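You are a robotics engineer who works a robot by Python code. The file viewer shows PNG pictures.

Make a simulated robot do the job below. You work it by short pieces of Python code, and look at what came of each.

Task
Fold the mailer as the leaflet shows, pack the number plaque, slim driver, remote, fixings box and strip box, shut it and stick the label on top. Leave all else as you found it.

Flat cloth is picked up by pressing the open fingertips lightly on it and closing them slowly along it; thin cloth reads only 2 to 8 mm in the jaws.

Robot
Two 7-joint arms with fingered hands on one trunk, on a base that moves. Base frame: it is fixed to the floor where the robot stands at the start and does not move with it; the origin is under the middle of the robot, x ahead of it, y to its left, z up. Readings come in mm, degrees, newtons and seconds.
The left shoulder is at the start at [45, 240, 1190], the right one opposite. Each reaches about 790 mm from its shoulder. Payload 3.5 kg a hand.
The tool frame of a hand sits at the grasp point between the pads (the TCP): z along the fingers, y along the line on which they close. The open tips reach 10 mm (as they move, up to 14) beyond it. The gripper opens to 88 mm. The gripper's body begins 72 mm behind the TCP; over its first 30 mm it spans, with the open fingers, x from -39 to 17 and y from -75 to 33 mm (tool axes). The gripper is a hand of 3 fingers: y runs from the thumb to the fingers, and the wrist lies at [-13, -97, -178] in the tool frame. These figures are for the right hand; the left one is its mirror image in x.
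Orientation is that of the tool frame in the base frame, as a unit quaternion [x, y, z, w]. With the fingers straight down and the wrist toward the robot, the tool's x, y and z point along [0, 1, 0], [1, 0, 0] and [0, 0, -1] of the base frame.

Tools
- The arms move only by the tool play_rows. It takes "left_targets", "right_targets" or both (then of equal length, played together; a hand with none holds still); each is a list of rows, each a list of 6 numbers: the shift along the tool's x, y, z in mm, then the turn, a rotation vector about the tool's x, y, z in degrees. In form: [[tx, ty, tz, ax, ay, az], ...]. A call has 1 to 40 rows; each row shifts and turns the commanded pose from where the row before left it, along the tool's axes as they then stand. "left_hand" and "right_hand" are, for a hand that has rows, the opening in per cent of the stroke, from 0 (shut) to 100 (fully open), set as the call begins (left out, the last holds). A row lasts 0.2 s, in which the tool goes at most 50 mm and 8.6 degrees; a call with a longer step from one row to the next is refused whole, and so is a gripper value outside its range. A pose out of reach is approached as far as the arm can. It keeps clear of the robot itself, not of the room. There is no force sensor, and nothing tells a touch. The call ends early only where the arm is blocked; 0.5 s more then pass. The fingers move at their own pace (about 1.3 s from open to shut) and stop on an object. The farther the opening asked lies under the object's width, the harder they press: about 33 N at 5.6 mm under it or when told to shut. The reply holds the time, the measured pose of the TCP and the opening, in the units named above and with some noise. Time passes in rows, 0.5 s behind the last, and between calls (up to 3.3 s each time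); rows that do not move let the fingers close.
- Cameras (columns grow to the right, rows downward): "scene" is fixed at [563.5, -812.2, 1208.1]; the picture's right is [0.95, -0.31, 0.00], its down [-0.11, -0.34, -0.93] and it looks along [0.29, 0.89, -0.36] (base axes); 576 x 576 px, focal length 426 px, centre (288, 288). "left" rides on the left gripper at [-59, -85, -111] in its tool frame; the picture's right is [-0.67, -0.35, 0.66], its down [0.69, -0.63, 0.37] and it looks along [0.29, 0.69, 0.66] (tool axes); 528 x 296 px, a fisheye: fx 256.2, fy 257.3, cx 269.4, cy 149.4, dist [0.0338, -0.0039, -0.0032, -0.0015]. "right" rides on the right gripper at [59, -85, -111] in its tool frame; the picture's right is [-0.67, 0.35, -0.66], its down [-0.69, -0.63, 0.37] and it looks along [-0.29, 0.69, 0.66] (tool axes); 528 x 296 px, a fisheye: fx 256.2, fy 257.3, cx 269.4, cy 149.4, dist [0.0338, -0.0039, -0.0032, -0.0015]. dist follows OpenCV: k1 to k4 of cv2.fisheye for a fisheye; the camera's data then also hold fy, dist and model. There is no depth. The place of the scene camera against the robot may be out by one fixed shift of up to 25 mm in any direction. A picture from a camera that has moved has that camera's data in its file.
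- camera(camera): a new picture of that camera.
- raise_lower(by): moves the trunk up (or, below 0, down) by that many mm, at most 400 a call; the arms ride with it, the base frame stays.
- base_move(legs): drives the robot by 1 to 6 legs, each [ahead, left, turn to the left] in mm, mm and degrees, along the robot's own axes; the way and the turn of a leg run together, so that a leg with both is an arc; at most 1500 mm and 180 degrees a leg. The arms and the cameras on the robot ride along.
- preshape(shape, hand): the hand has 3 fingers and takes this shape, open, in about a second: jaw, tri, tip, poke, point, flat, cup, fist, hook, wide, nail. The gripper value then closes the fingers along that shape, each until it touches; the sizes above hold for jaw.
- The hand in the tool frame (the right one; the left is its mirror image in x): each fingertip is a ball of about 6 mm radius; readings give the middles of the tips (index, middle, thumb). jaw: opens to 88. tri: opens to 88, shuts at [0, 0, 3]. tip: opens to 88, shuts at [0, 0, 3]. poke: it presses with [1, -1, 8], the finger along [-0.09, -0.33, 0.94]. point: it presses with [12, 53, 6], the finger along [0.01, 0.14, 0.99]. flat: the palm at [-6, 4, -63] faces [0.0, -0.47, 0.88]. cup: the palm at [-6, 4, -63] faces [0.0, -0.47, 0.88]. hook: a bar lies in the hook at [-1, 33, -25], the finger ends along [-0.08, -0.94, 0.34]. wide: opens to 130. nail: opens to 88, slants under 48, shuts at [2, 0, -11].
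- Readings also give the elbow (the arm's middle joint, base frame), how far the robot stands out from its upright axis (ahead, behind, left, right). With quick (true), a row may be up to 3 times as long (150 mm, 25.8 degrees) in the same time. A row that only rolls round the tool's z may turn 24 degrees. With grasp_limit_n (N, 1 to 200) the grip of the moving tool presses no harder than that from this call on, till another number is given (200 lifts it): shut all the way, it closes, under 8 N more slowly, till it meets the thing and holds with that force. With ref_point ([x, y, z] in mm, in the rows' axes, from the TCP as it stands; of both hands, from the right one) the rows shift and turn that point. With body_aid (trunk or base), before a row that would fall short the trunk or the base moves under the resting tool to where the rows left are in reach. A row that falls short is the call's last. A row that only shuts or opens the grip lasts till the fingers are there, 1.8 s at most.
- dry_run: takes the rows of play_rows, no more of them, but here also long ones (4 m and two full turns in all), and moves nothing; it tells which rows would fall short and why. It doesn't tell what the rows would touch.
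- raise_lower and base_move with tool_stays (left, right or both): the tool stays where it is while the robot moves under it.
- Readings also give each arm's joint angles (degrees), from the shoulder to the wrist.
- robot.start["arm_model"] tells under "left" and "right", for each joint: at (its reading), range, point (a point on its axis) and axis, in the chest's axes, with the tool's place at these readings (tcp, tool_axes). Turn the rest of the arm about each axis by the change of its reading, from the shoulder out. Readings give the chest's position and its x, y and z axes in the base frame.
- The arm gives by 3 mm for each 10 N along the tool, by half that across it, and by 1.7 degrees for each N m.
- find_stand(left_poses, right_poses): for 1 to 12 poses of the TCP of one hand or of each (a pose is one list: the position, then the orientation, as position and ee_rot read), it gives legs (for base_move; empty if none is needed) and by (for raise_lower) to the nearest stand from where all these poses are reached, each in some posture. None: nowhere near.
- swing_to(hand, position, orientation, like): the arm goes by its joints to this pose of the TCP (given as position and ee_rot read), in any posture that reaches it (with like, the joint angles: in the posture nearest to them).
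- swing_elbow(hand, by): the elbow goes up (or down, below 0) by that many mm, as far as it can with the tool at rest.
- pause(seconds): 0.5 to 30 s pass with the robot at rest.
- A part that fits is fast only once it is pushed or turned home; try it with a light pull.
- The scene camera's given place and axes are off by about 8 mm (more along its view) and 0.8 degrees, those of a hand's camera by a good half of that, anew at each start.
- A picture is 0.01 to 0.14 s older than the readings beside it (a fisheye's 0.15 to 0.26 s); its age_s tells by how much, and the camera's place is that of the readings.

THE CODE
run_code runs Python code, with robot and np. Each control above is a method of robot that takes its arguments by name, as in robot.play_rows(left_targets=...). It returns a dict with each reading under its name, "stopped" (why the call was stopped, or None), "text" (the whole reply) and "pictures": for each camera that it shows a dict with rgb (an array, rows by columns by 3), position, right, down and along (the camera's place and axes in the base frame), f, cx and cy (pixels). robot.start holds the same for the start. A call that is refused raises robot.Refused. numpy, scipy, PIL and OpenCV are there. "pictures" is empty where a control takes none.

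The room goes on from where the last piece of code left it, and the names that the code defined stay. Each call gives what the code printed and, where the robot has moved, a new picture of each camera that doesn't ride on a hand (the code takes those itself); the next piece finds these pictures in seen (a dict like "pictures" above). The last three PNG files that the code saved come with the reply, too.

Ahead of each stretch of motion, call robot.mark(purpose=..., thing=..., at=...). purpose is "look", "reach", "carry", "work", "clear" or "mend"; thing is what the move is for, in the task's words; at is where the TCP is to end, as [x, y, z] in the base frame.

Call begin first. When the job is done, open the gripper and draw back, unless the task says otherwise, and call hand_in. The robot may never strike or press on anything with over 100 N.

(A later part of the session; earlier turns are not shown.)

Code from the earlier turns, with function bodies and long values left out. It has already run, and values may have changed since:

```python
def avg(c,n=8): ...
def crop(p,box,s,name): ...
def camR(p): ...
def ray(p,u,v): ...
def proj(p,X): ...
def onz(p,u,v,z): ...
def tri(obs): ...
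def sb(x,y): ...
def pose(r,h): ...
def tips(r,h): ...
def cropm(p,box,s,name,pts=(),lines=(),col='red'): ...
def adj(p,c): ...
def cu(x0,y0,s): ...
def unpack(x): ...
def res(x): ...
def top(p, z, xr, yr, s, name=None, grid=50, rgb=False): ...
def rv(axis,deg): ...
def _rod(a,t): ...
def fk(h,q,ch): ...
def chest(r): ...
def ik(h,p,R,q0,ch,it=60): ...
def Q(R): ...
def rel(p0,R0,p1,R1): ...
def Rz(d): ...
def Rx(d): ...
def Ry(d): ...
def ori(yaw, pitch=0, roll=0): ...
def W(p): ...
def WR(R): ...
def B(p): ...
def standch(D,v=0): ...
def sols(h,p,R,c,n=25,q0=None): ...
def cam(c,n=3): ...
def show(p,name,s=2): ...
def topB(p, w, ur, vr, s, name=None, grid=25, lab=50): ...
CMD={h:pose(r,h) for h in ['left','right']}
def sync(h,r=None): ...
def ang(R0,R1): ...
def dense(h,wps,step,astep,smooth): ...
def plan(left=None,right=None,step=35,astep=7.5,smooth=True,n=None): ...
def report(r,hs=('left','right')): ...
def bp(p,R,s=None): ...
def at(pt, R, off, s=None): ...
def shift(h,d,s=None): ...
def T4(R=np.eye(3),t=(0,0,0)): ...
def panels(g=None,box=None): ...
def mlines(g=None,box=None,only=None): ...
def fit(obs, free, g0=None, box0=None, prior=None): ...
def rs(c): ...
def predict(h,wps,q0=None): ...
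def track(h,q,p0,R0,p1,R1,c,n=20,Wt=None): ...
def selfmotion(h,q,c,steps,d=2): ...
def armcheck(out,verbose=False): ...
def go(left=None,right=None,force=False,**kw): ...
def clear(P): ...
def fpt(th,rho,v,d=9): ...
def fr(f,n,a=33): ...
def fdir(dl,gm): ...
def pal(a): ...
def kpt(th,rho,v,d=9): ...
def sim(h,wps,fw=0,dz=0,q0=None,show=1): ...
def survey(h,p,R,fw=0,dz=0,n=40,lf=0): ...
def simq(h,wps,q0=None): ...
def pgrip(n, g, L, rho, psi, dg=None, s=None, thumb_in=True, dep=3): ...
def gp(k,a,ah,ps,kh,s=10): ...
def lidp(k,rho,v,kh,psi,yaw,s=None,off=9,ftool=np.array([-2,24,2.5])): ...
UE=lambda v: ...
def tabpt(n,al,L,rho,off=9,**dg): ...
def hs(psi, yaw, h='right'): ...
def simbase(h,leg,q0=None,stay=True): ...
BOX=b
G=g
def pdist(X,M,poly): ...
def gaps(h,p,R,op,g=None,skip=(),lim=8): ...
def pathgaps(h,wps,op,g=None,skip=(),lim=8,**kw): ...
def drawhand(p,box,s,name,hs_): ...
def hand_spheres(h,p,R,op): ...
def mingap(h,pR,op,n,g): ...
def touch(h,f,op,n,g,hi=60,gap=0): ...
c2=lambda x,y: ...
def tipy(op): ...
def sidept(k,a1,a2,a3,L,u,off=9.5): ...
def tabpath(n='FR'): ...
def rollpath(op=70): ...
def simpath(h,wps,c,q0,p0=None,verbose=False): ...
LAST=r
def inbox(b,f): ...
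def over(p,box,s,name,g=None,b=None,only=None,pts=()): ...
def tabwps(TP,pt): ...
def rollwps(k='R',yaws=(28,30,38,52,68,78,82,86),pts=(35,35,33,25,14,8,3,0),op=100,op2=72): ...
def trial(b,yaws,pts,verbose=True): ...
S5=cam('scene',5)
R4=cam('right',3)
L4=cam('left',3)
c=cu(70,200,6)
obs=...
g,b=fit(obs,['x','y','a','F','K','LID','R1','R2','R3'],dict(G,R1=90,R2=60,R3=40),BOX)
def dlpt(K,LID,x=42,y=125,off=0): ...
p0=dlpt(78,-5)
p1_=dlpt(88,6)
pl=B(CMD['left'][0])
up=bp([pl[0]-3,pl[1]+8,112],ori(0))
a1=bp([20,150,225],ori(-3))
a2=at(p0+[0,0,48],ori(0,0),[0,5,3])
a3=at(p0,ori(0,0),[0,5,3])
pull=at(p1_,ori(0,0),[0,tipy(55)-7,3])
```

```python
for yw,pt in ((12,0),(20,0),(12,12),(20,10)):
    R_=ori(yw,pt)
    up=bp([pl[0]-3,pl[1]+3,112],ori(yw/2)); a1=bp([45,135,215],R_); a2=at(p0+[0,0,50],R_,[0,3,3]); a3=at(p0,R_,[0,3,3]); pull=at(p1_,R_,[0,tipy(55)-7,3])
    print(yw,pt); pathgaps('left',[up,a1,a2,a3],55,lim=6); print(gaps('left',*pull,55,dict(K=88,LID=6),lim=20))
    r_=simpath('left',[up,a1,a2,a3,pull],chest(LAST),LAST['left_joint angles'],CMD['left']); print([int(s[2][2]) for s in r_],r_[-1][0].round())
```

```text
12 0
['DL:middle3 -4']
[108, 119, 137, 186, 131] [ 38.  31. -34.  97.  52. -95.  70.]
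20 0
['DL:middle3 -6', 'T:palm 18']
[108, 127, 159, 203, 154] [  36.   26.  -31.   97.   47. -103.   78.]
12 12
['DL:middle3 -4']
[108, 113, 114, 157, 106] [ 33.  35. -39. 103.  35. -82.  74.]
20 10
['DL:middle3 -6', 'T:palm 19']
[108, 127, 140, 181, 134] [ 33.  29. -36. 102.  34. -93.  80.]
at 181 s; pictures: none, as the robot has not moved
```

```python
R_=ori(16,0)
u0=shift('left',[-2,0,3],2); up=bp([pl[0]-4,pl[1]+3,112],ori(8)); a1=bp([45,135,215],R_); a2=at(p0+[0,0,50],R_,[0,3,3]); a3=at(p0,R_,[0,3,3],20); pull=at(p1_+[4,0,0],R_,[0,tipy(55)-7,3],14)
robot.mark(purpose='mend',thing='mailer back wall (draw it upright by the lid)',at=pull[0].round().tolist())
r=go(left=[u0,up,a1,a2,a3],lh=55); report(r,['right'])
L4=cam('left',2); over(L4,(0,0,528,296),2,'l.png'); S5=cam('scene',3); over(S5,(100,140,330,340),5,'s.png')
```

```text
left B [136.2 162.9 206.7] err [-3.2 -0.2 -1.4] aerr 0.3 w 46.4 q [48, 22, -33, 74, 45, -85, 64] elb [404.0, 470.0, 1132.0]
   tipsB [[167.4, 166.6, 202.7], [162.7, 179.6, 202.7], [106.6, 154.0, 205.2]]
t 184.8 stopped None chest [145.4, 136.3, 1303.6]
right B [  -0.8 -106.1   93.5] err [-1.2 -0.9 -0.2] aerr 0.8 w 46.4 q [71, 45, -111, 95, 49, -4, 26] elb [494.0, -210.0, 1252.0]
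   tipsB [[-4.2, -77.7, 93.0], [10.4, -74.3, 93.5], [-2.6, -134.0, 89.2]]
t 184.8 stopped None chest [145.4, 136.3, 1303.6]
at 185 s; pictures: scene, l.png, s.png
```

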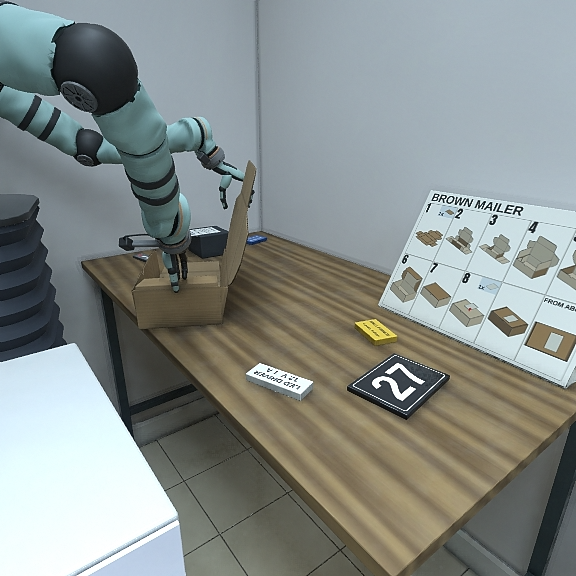

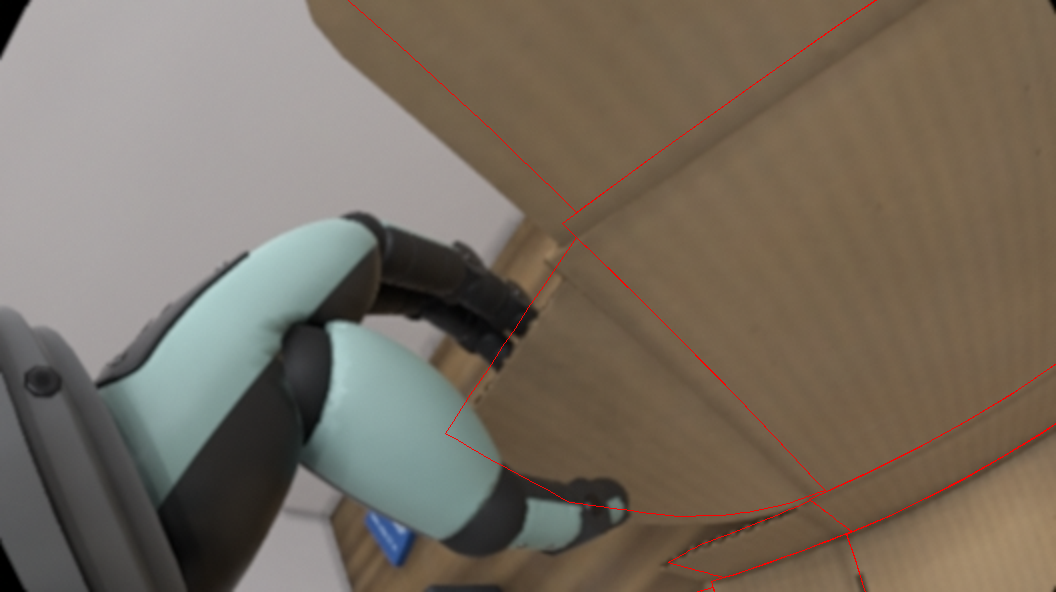

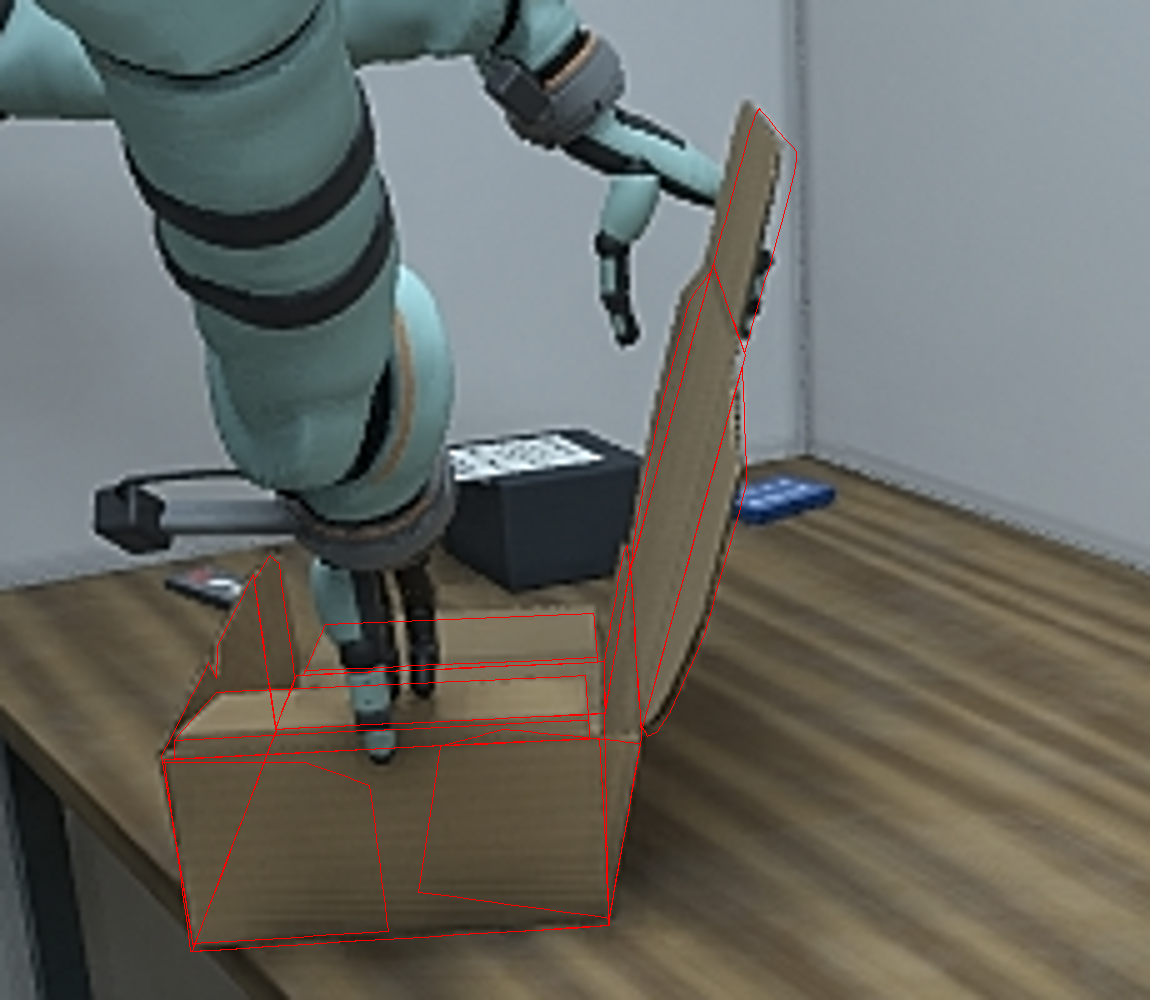

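```python
r=go(left=[pull]); report(r,['right'])
L4=cam('left',2); show(L4,'l.png'); S5=cam('scene',4); over(S5,(100,140,330,340),5,'s.png',g=dict(G,K=88,LID=5)); R4=cam('right',3); over(R4,(0,0,528,296),2,'r.png',g=dict(G,K=88,LID=5))
```

```text
left B [ 61.1 157.7 213.1] err [-2.2  0.2 -2. ] aerr 0.3 w 46.7 q [36, 27, -31, 97, 48, -99, 73] elb [354.0, 500.0, 1100.0]
   tipsB [[92.3, 161.4, 209.1], [87.5, 174.4, 209.1], [31.5, 148.8, 211.6]]
t 187.0 stopped None chest [145.0, 136.5, 1303.7]
right B [  -1.  -105.9   93.2] err [-1.4 -0.7 -0.5] aerr 0.9 w 46.4 q [71, 45, -111, 95, 50, -4, 26] elb [495.0, -207.0, 1253.0]
   tipsB [[-4.8, -78.1, 93.1], [10.1, -74.2, 93.1], [-2.8, -133.9, 89.0]]
t 187.0 stopped None chest [145.0, 136.5, 1303.7]
at 187 s; pictures: scene, l.png, s.png, r.png
```

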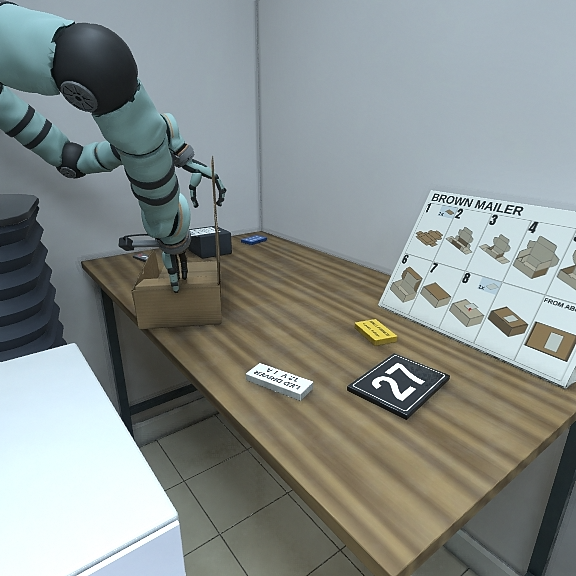

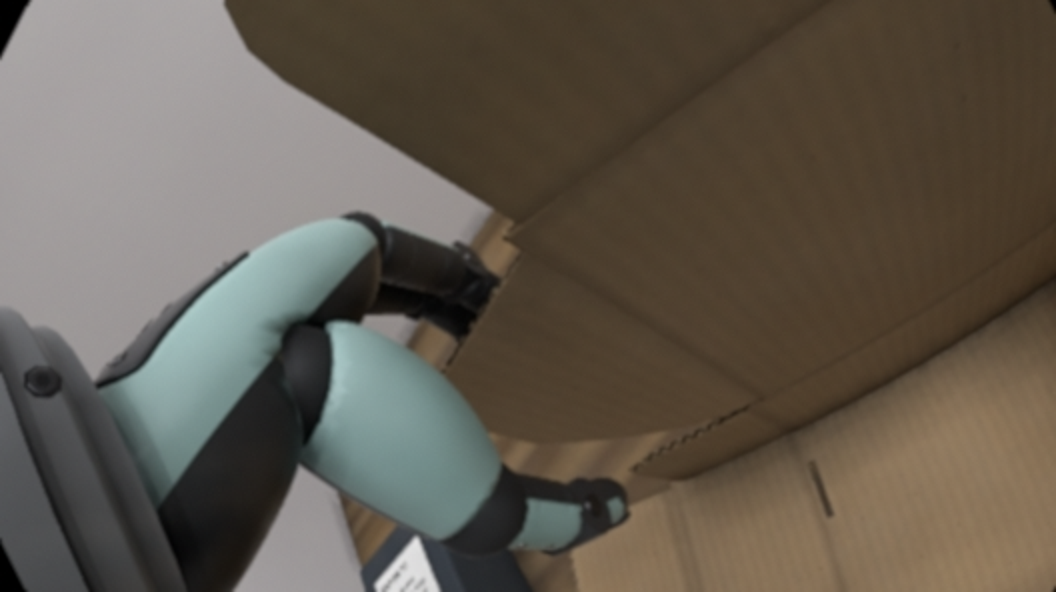

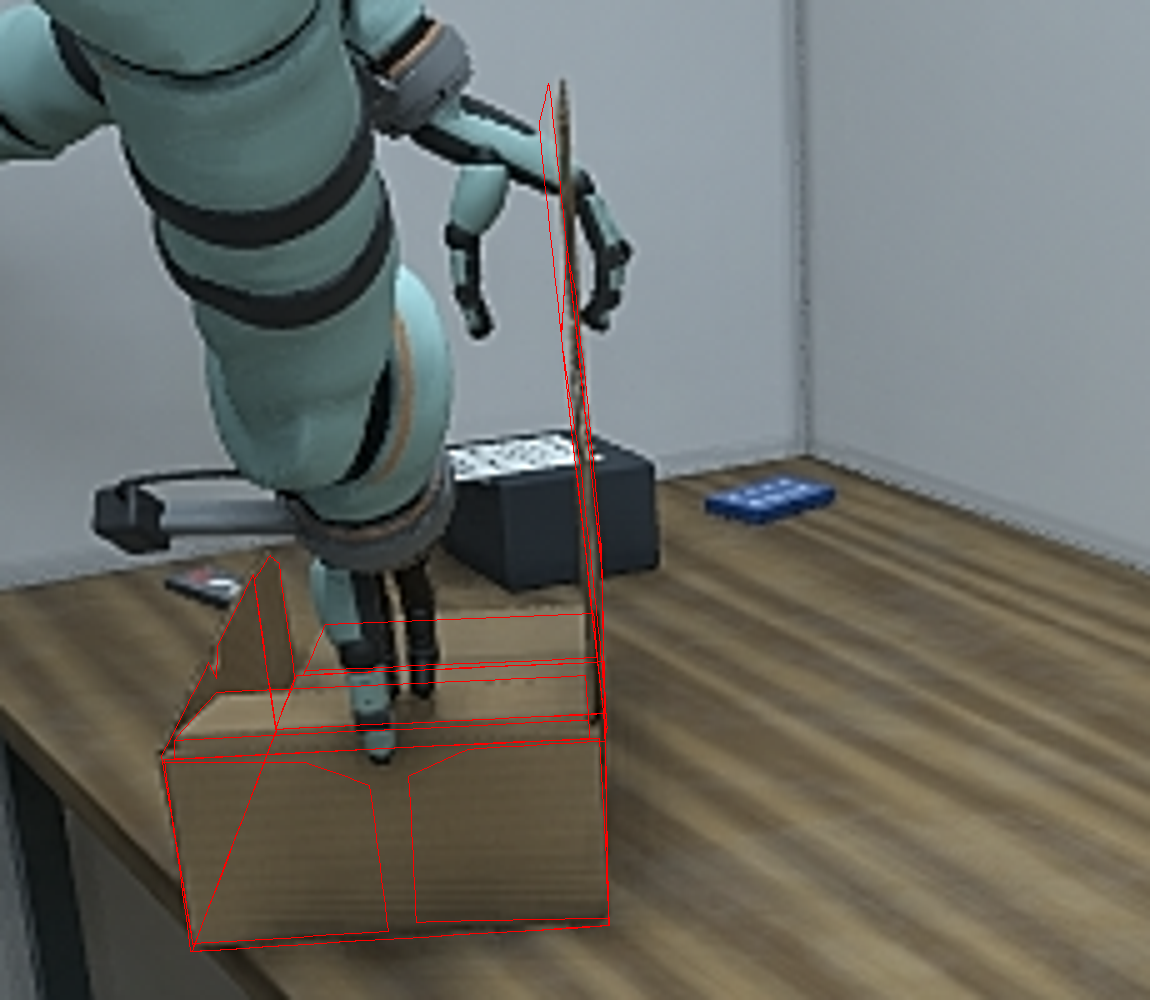

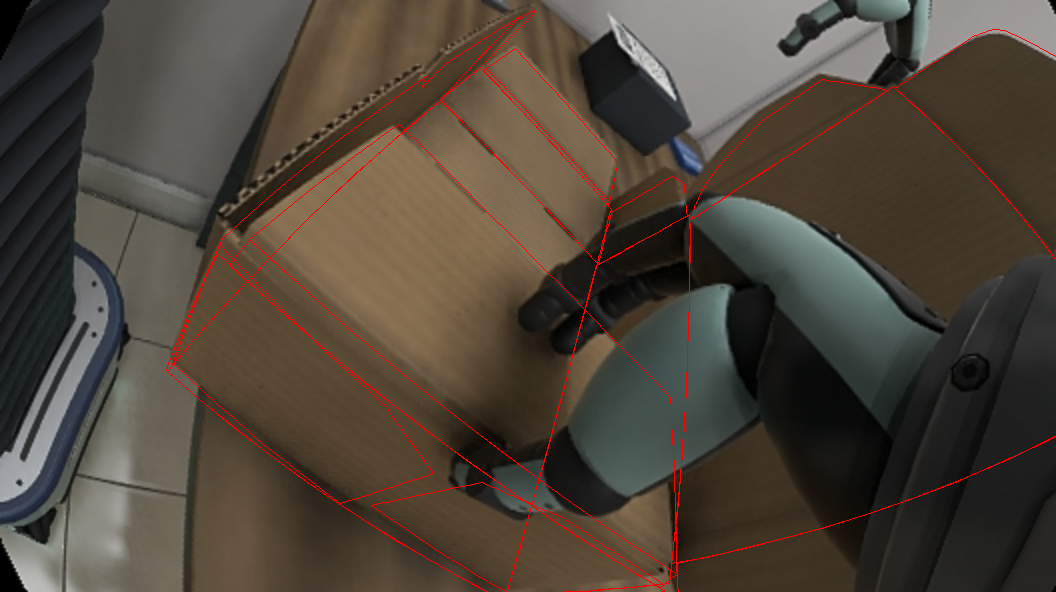

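```python
crop(S5,(120,250,240,340),10,'s.png'); crop(R4,(70,70,230,200),7,'r.png'); crop(R4,(260,210,400,296),8,'r2.png')
```

```text
at 187 s; pictures: s.png, r.png, r2.png
```

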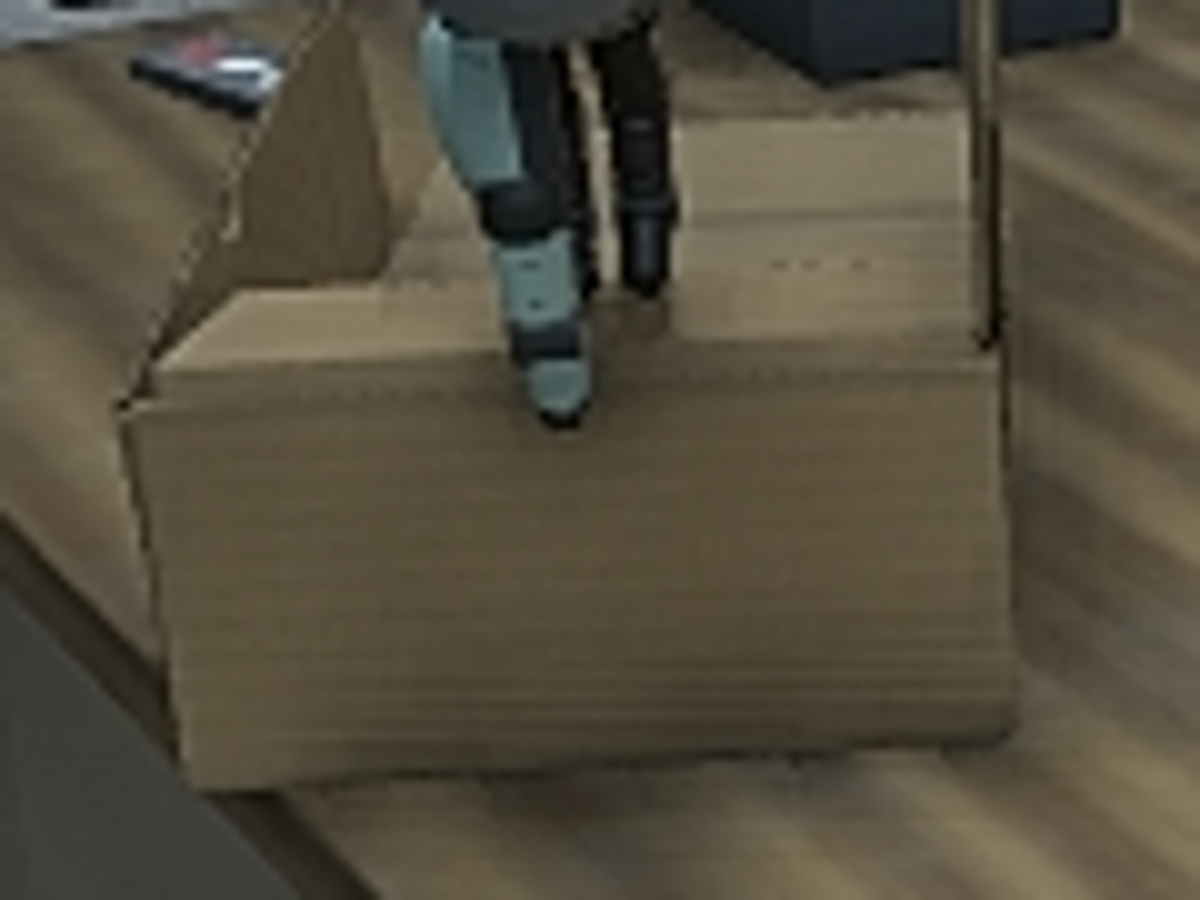

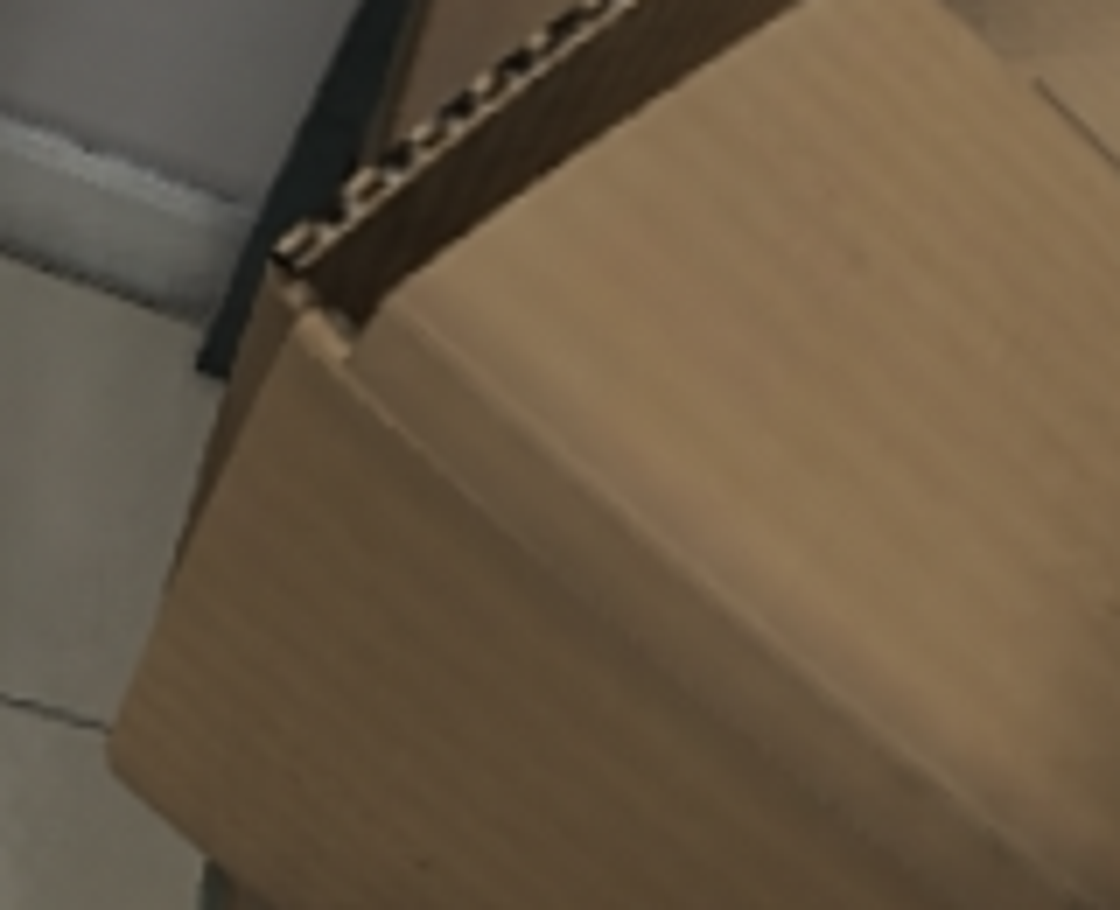

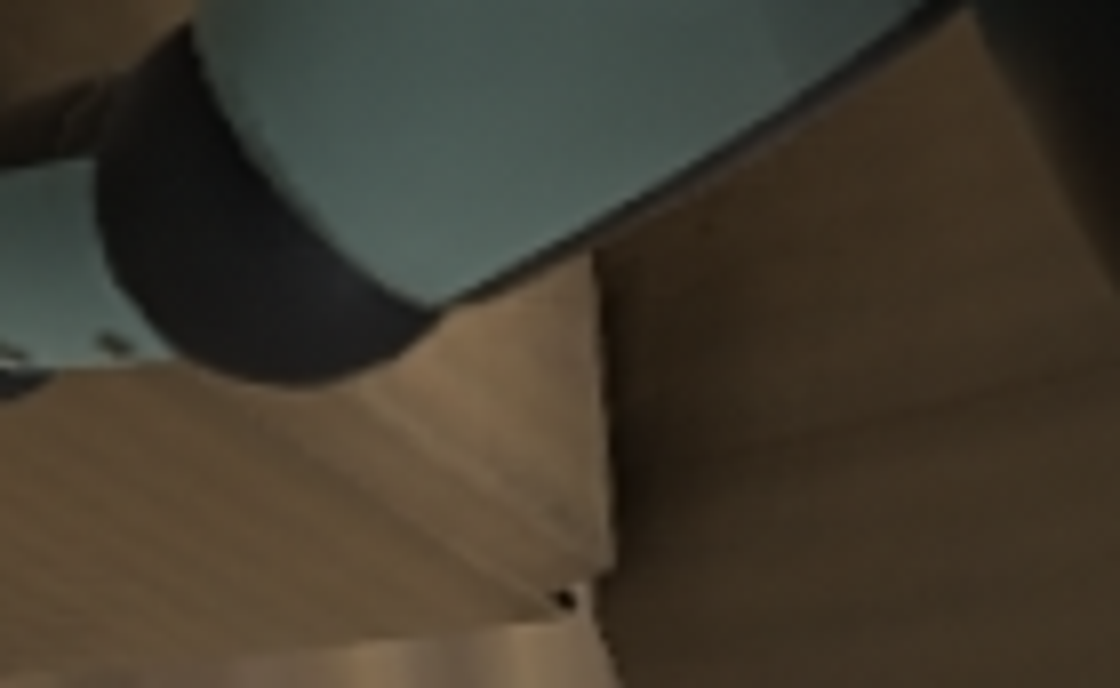

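```python
c=cu(120,250,10); cr=cu(70,70,7); cr2=cu(260,210,8)
obs=[(S5,'R1',1,*c(133,412)),(S5,'R1',2,*c(997,372)),(S5,'R3',0,*c(156,372)),(S5,'R3',3,*c(978,342)),(S5,'base',(-88,-136),*c(190,786)),(S5,'base',(88,-136),*c(1016,735)),(S5,'LID',(0,-122),*c(990,345)),(S5,'F',5,*c(124,405)),(S5,'LID',(167.5,-122),*cu(100,140,5)(575,340)),
(R4,'R1',1,*cr(305,312)),(R4,'R3',0,*cr(385,298)),(R4,'R3',1,*c2(394,126)),(R4,'F',5,*cr(290,265)),(R4,'LID',(167.5,122),*c2(893,86)),(R4,'base',(-88,-136),*cr(110,750)),(R4,'R3',3,*cr2(612,562))]
g,b=fit(obs,['x','y','a','F','K','LID','R1','R2','R3'],dict(G,R1=90,R2=45,R3=50,K=89,LID=2),BOX)
BOX.update(b); G.update(g); report(LAST,['right']); print(B(CMD['right'][0]))
```

```text
res [-0.9, -0.4, -0.9, -0.8, -1.6, -0.2, -1.1, -1.3, -1.5, 1.0, -0.6, 0.8, 0.0, 0.2, -1.6, -0.2, -0.4, -1.4, 0.7, 1.0, 0.7, -0.6, -1.5, -1.3, 2.1, -1.7, -0.6, 0.6, -1.7, 2.8, 2.7, 1.3]
{'F': np.float64(87.2), 'K': np.float64(89.4), 'LID': np.float64(0.6), 'R1': np.float64(89.9), 'R2': np.float64(2.5), 'R3': np.float64(97.5)} [596.  205.4 782. ] -8.75 {}
right B [   1.2 -112.6   93.2] err [-1.4 -0.7 -0.5] aerr 0.9 w 46.4 q [71, 45, -111, 95, 50, -4, 26] elb [495.0, -207.0, 1253.0]
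   tipsB [[-2.5, -84.7, 93.1], [12.5, -80.9, 93.1], [-0.8, -140.5, 89.0]]
t 187.0 stopped None chest [145.0, 136.5, 1303.7]
[   2.62537347 -111.86942872   93.7       ]
at 187 s; pictures: none, as the robot has not moved
```

```python
robot.mark(purpose='work',thing='mailer right inner flap',at=W([2,-114,45]).round().tolist())
r=go(right=[shift('right',[0,-2.5,-2]),shift('right',[0,-2.5,-14])],n=4); print(r['right_fingertips'])
S5=cam('scene',3); R4=cam('right',3); crop(S5,(120,230,240,340),8,'s.png'); show(R4,'r.png')
```

```text
right B [  -1.2 -115.8   80.2] err [-3.8 -1.4  0.5] aerr 0.8 w 61.6 q [69, 44, -111, 93, 48, -3, 25] elb [491.0, -208.0, 1239.0]
   tipsB [[-3.5, -78.9, 80.8], [11.4, -77.8, 80.1], [-3.6, -153.8, 74.6]]
t 188.9 stopped None chest [145.1, 136.5, 1303.7]
[[4.9, 36.5, 3.1], [-9.9, 38.6, 4.1], [-0.3, -38.4, 1.7]]
at 189 s; pictures: scene, s.png, r.png
```

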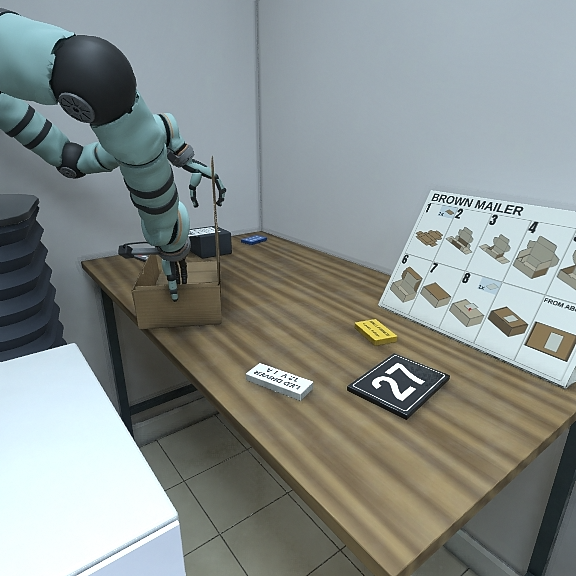

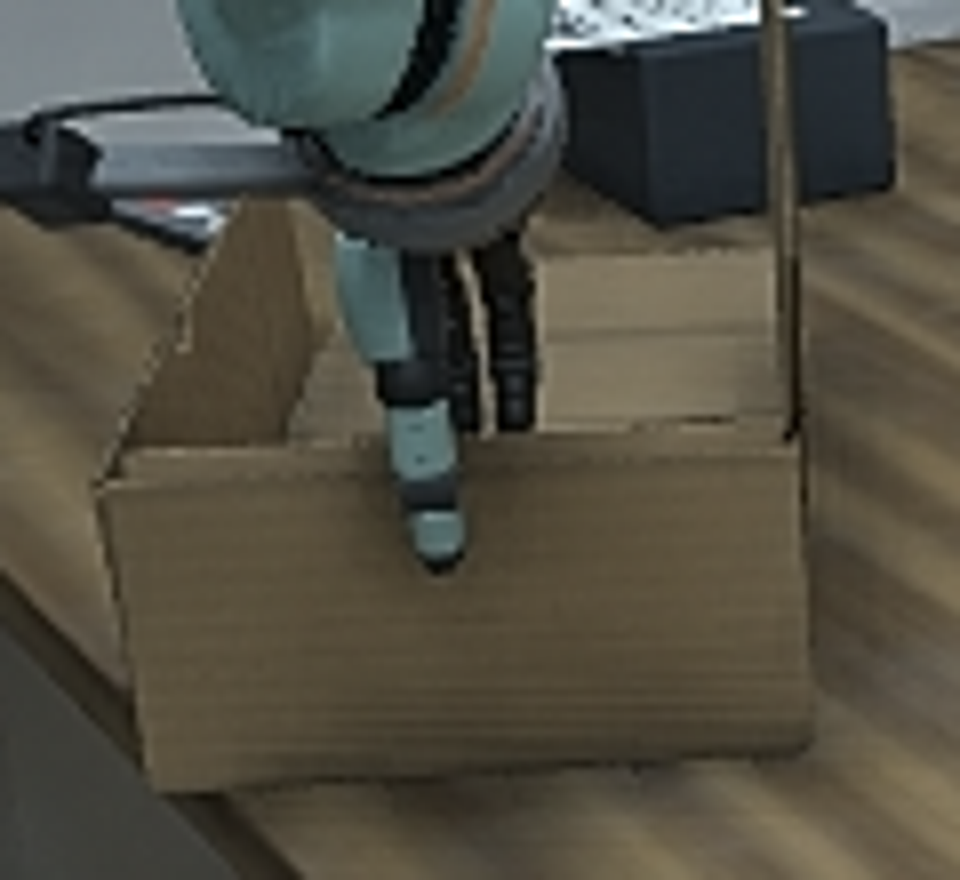

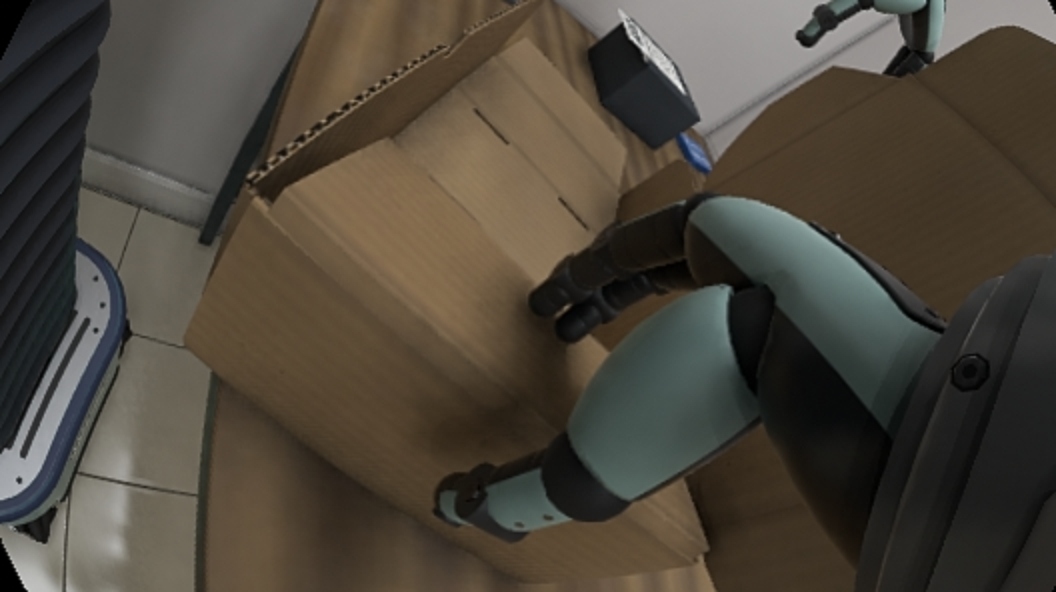

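```python
r=go(right=[shift('right',[1,5,-16]),shift('right',[1,6,-38])],n=6,rh=72); print(r['right_fingertips'],r['left_gripper_width'])
S5=cam('scene',3); R4=cam('right',3); crop(S5,(120,230,240,340),8,'s.png'); show(R4,'r.png'); L4=cam('left',2); show(L4,'l.png')
```

```text
right B [ 1.000e-01 -1.096e+02  4.100e+01] err [-3.6 -1.3 -0.7] aerr 0.8 w 62.3 q [65, 39, -112, 85, 47, 1, 23] elb [492.0, -187.0, 1210.0]
   tipsB [[-3.5, -70.8, 41.8], [12.5, -72.5, 41.9], [-2.2, -147.6, 35.4]]
t 190.6 stopped None chest [145.1, 136.7, 1303.7]
[[6.2, 38.4, 3.1], [-9.9, 37.8, 3.1], [-0.3, -38.4, 1.7]] 47.4
at 191 s; pictures: scene, s.png, r.png, l.png
```

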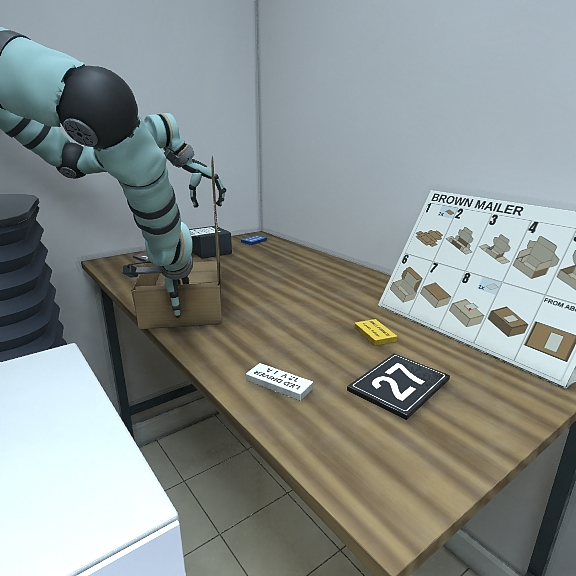

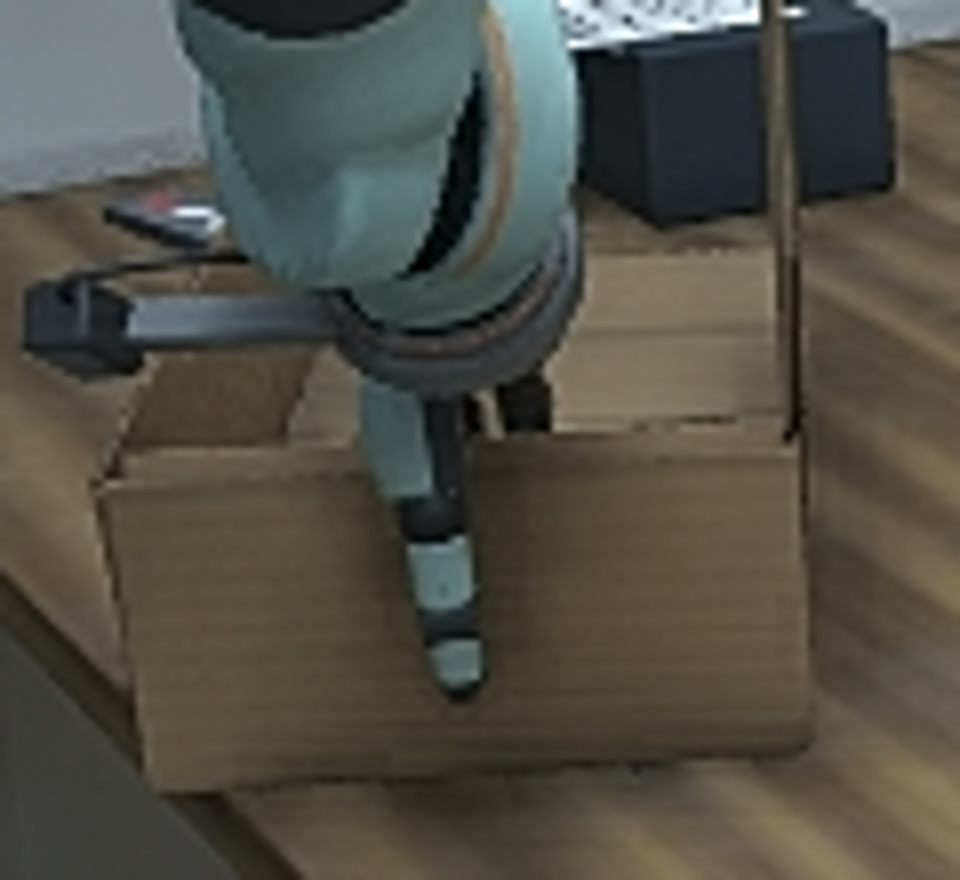

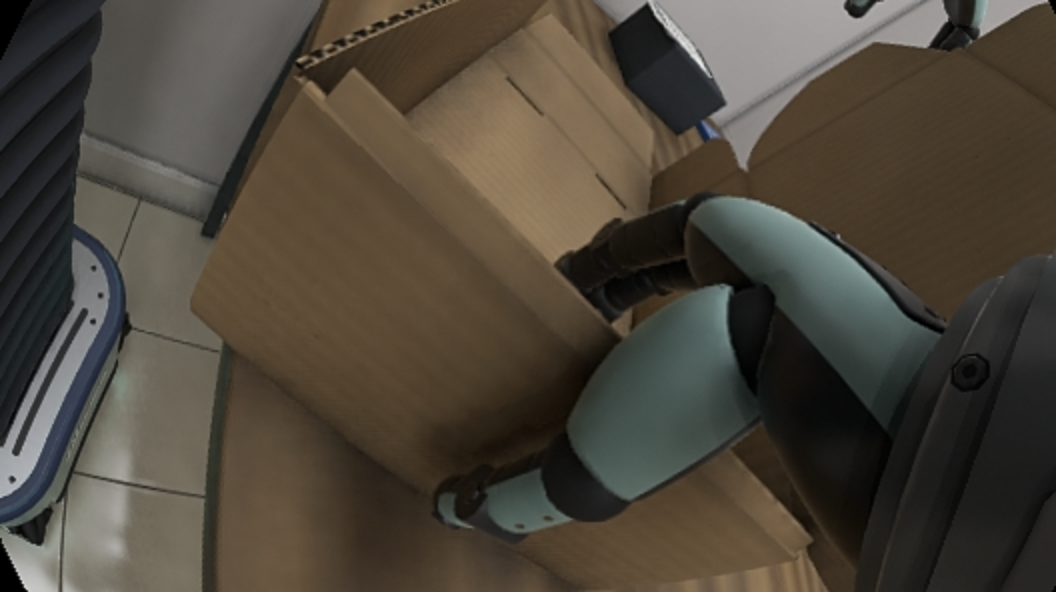

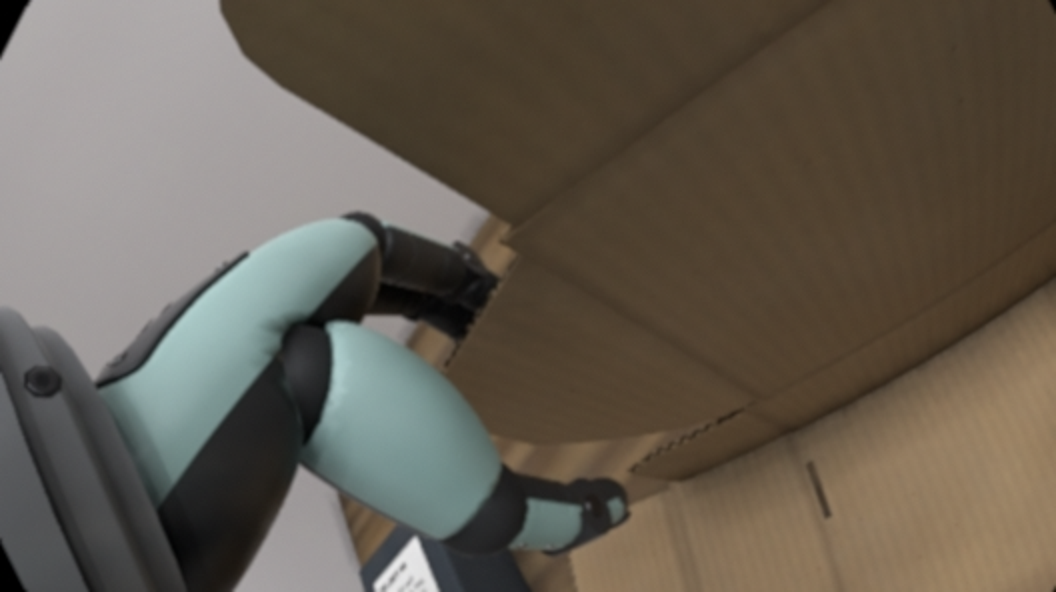

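```python
r=go(right=[shift('right',[0,-21,0])],n=6,rh=0,hold=3,grasp_limit_n=200); print(r['right_fingertips'],r['left_gripper_width'])
S5=cam('scene',4); R4=cam('right',3); crop(S5,(120,230,240,340),8,'s.png'); show(R4,'r.png'); L4=cam('left',2); show(L4,'l.png')
```

```text
right B [  -1.3 -131.3   41.7] err [-4.9 -1.9 -0. ] aerr 1.1 w 30.1 q [65, 42, -112, 86, 46, 2, 22] elb [488.0, -205.0, 1213.0]
   tipsB [[-4.8, -108.9, 40.7], [9.8, -107.5, 40.9], [-3.1, -141.2, 40.2]]
t 192.9 stopped None chest [145.2, 136.4, 1303.7]
[[5.1, 21.9, 3.1], [-9.4, 24.3, 3.3], [1.1, -10.1, 0.5]] 47.4
at 194 s; pictures: scene, s.png, r.png, l.png
```

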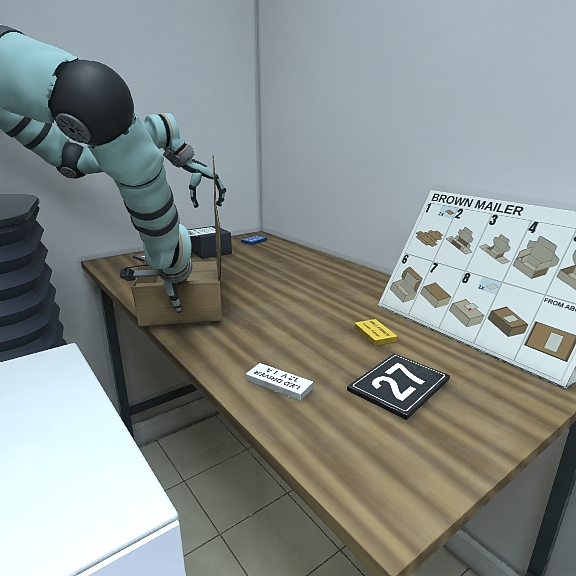

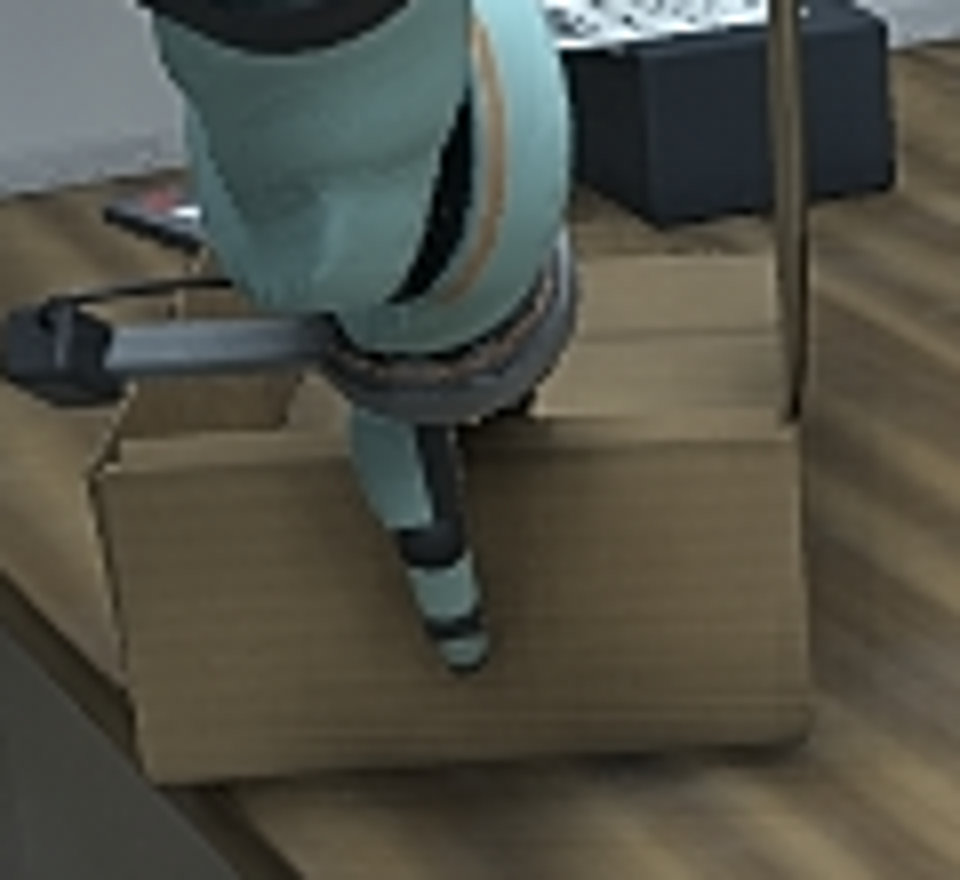

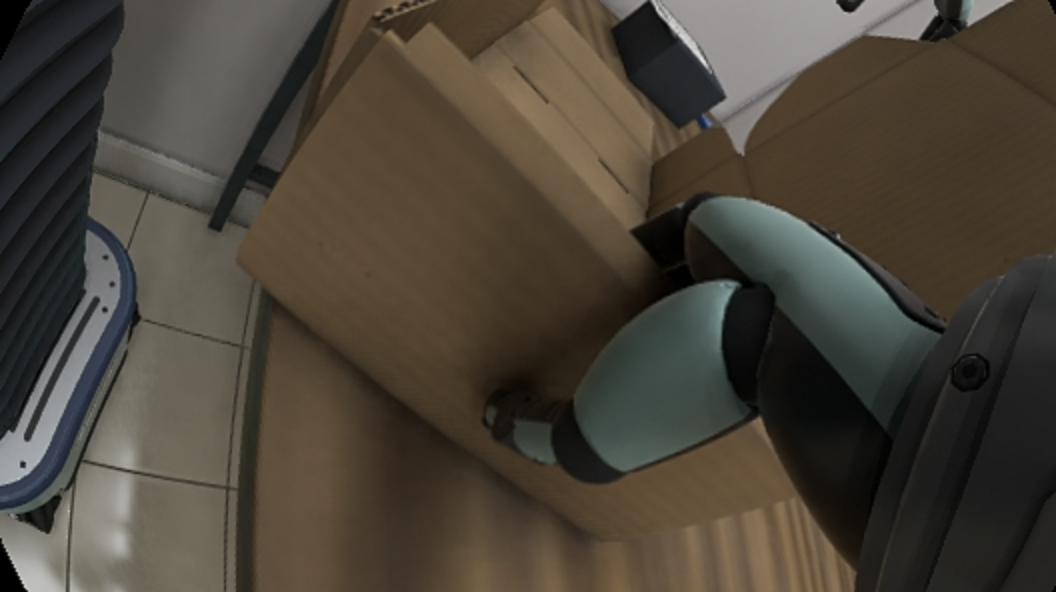

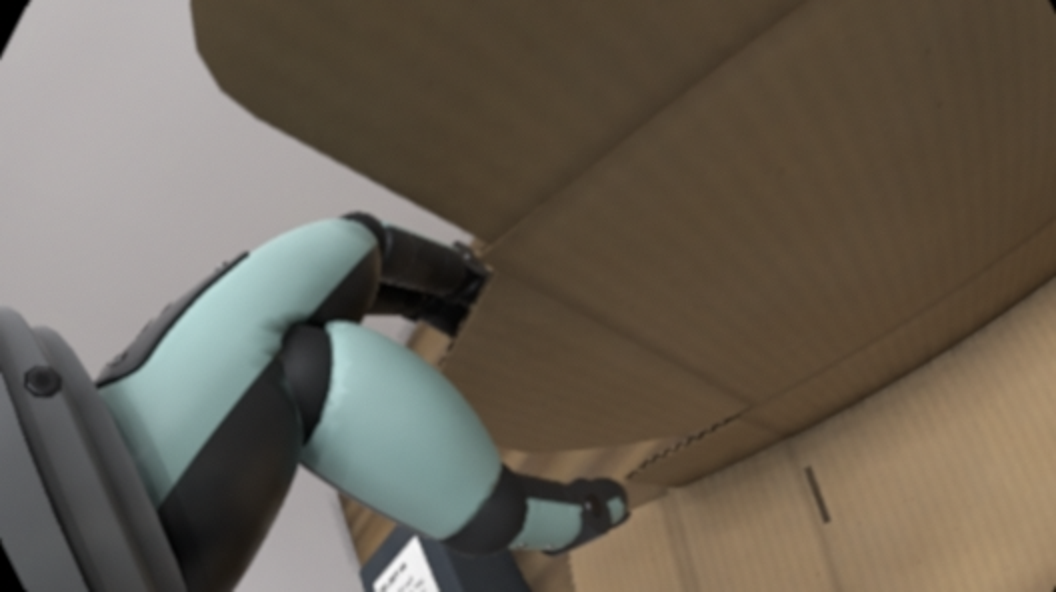

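```python
import re
def tipsnow(h):
    d=robot.dry_run(**{h+'_targets':[[0,0,0,0,0,0]]}); s=d['text'].split('(base frame):')[1]
    T=np.array(eval(s.strip().split('\n')[0])); return np.array([B(t) for t in T])
print(tipsnow('right').round(1))
S5=cam('scene',4); R4=cam('right',3); crop(S5,(120,230,240,340),8,'s.png'); over(R4,(0,0,528,296),2,'r.png',g=dict(G,R2=90,R3=90))
```

```text
[[  -8.3 -117.    40. ]
 [   8.6 -115.4   42. ]
 [  -1.5 -135.2   42. ]]
at 195 s; pictures: scene, s.png, r.png
```

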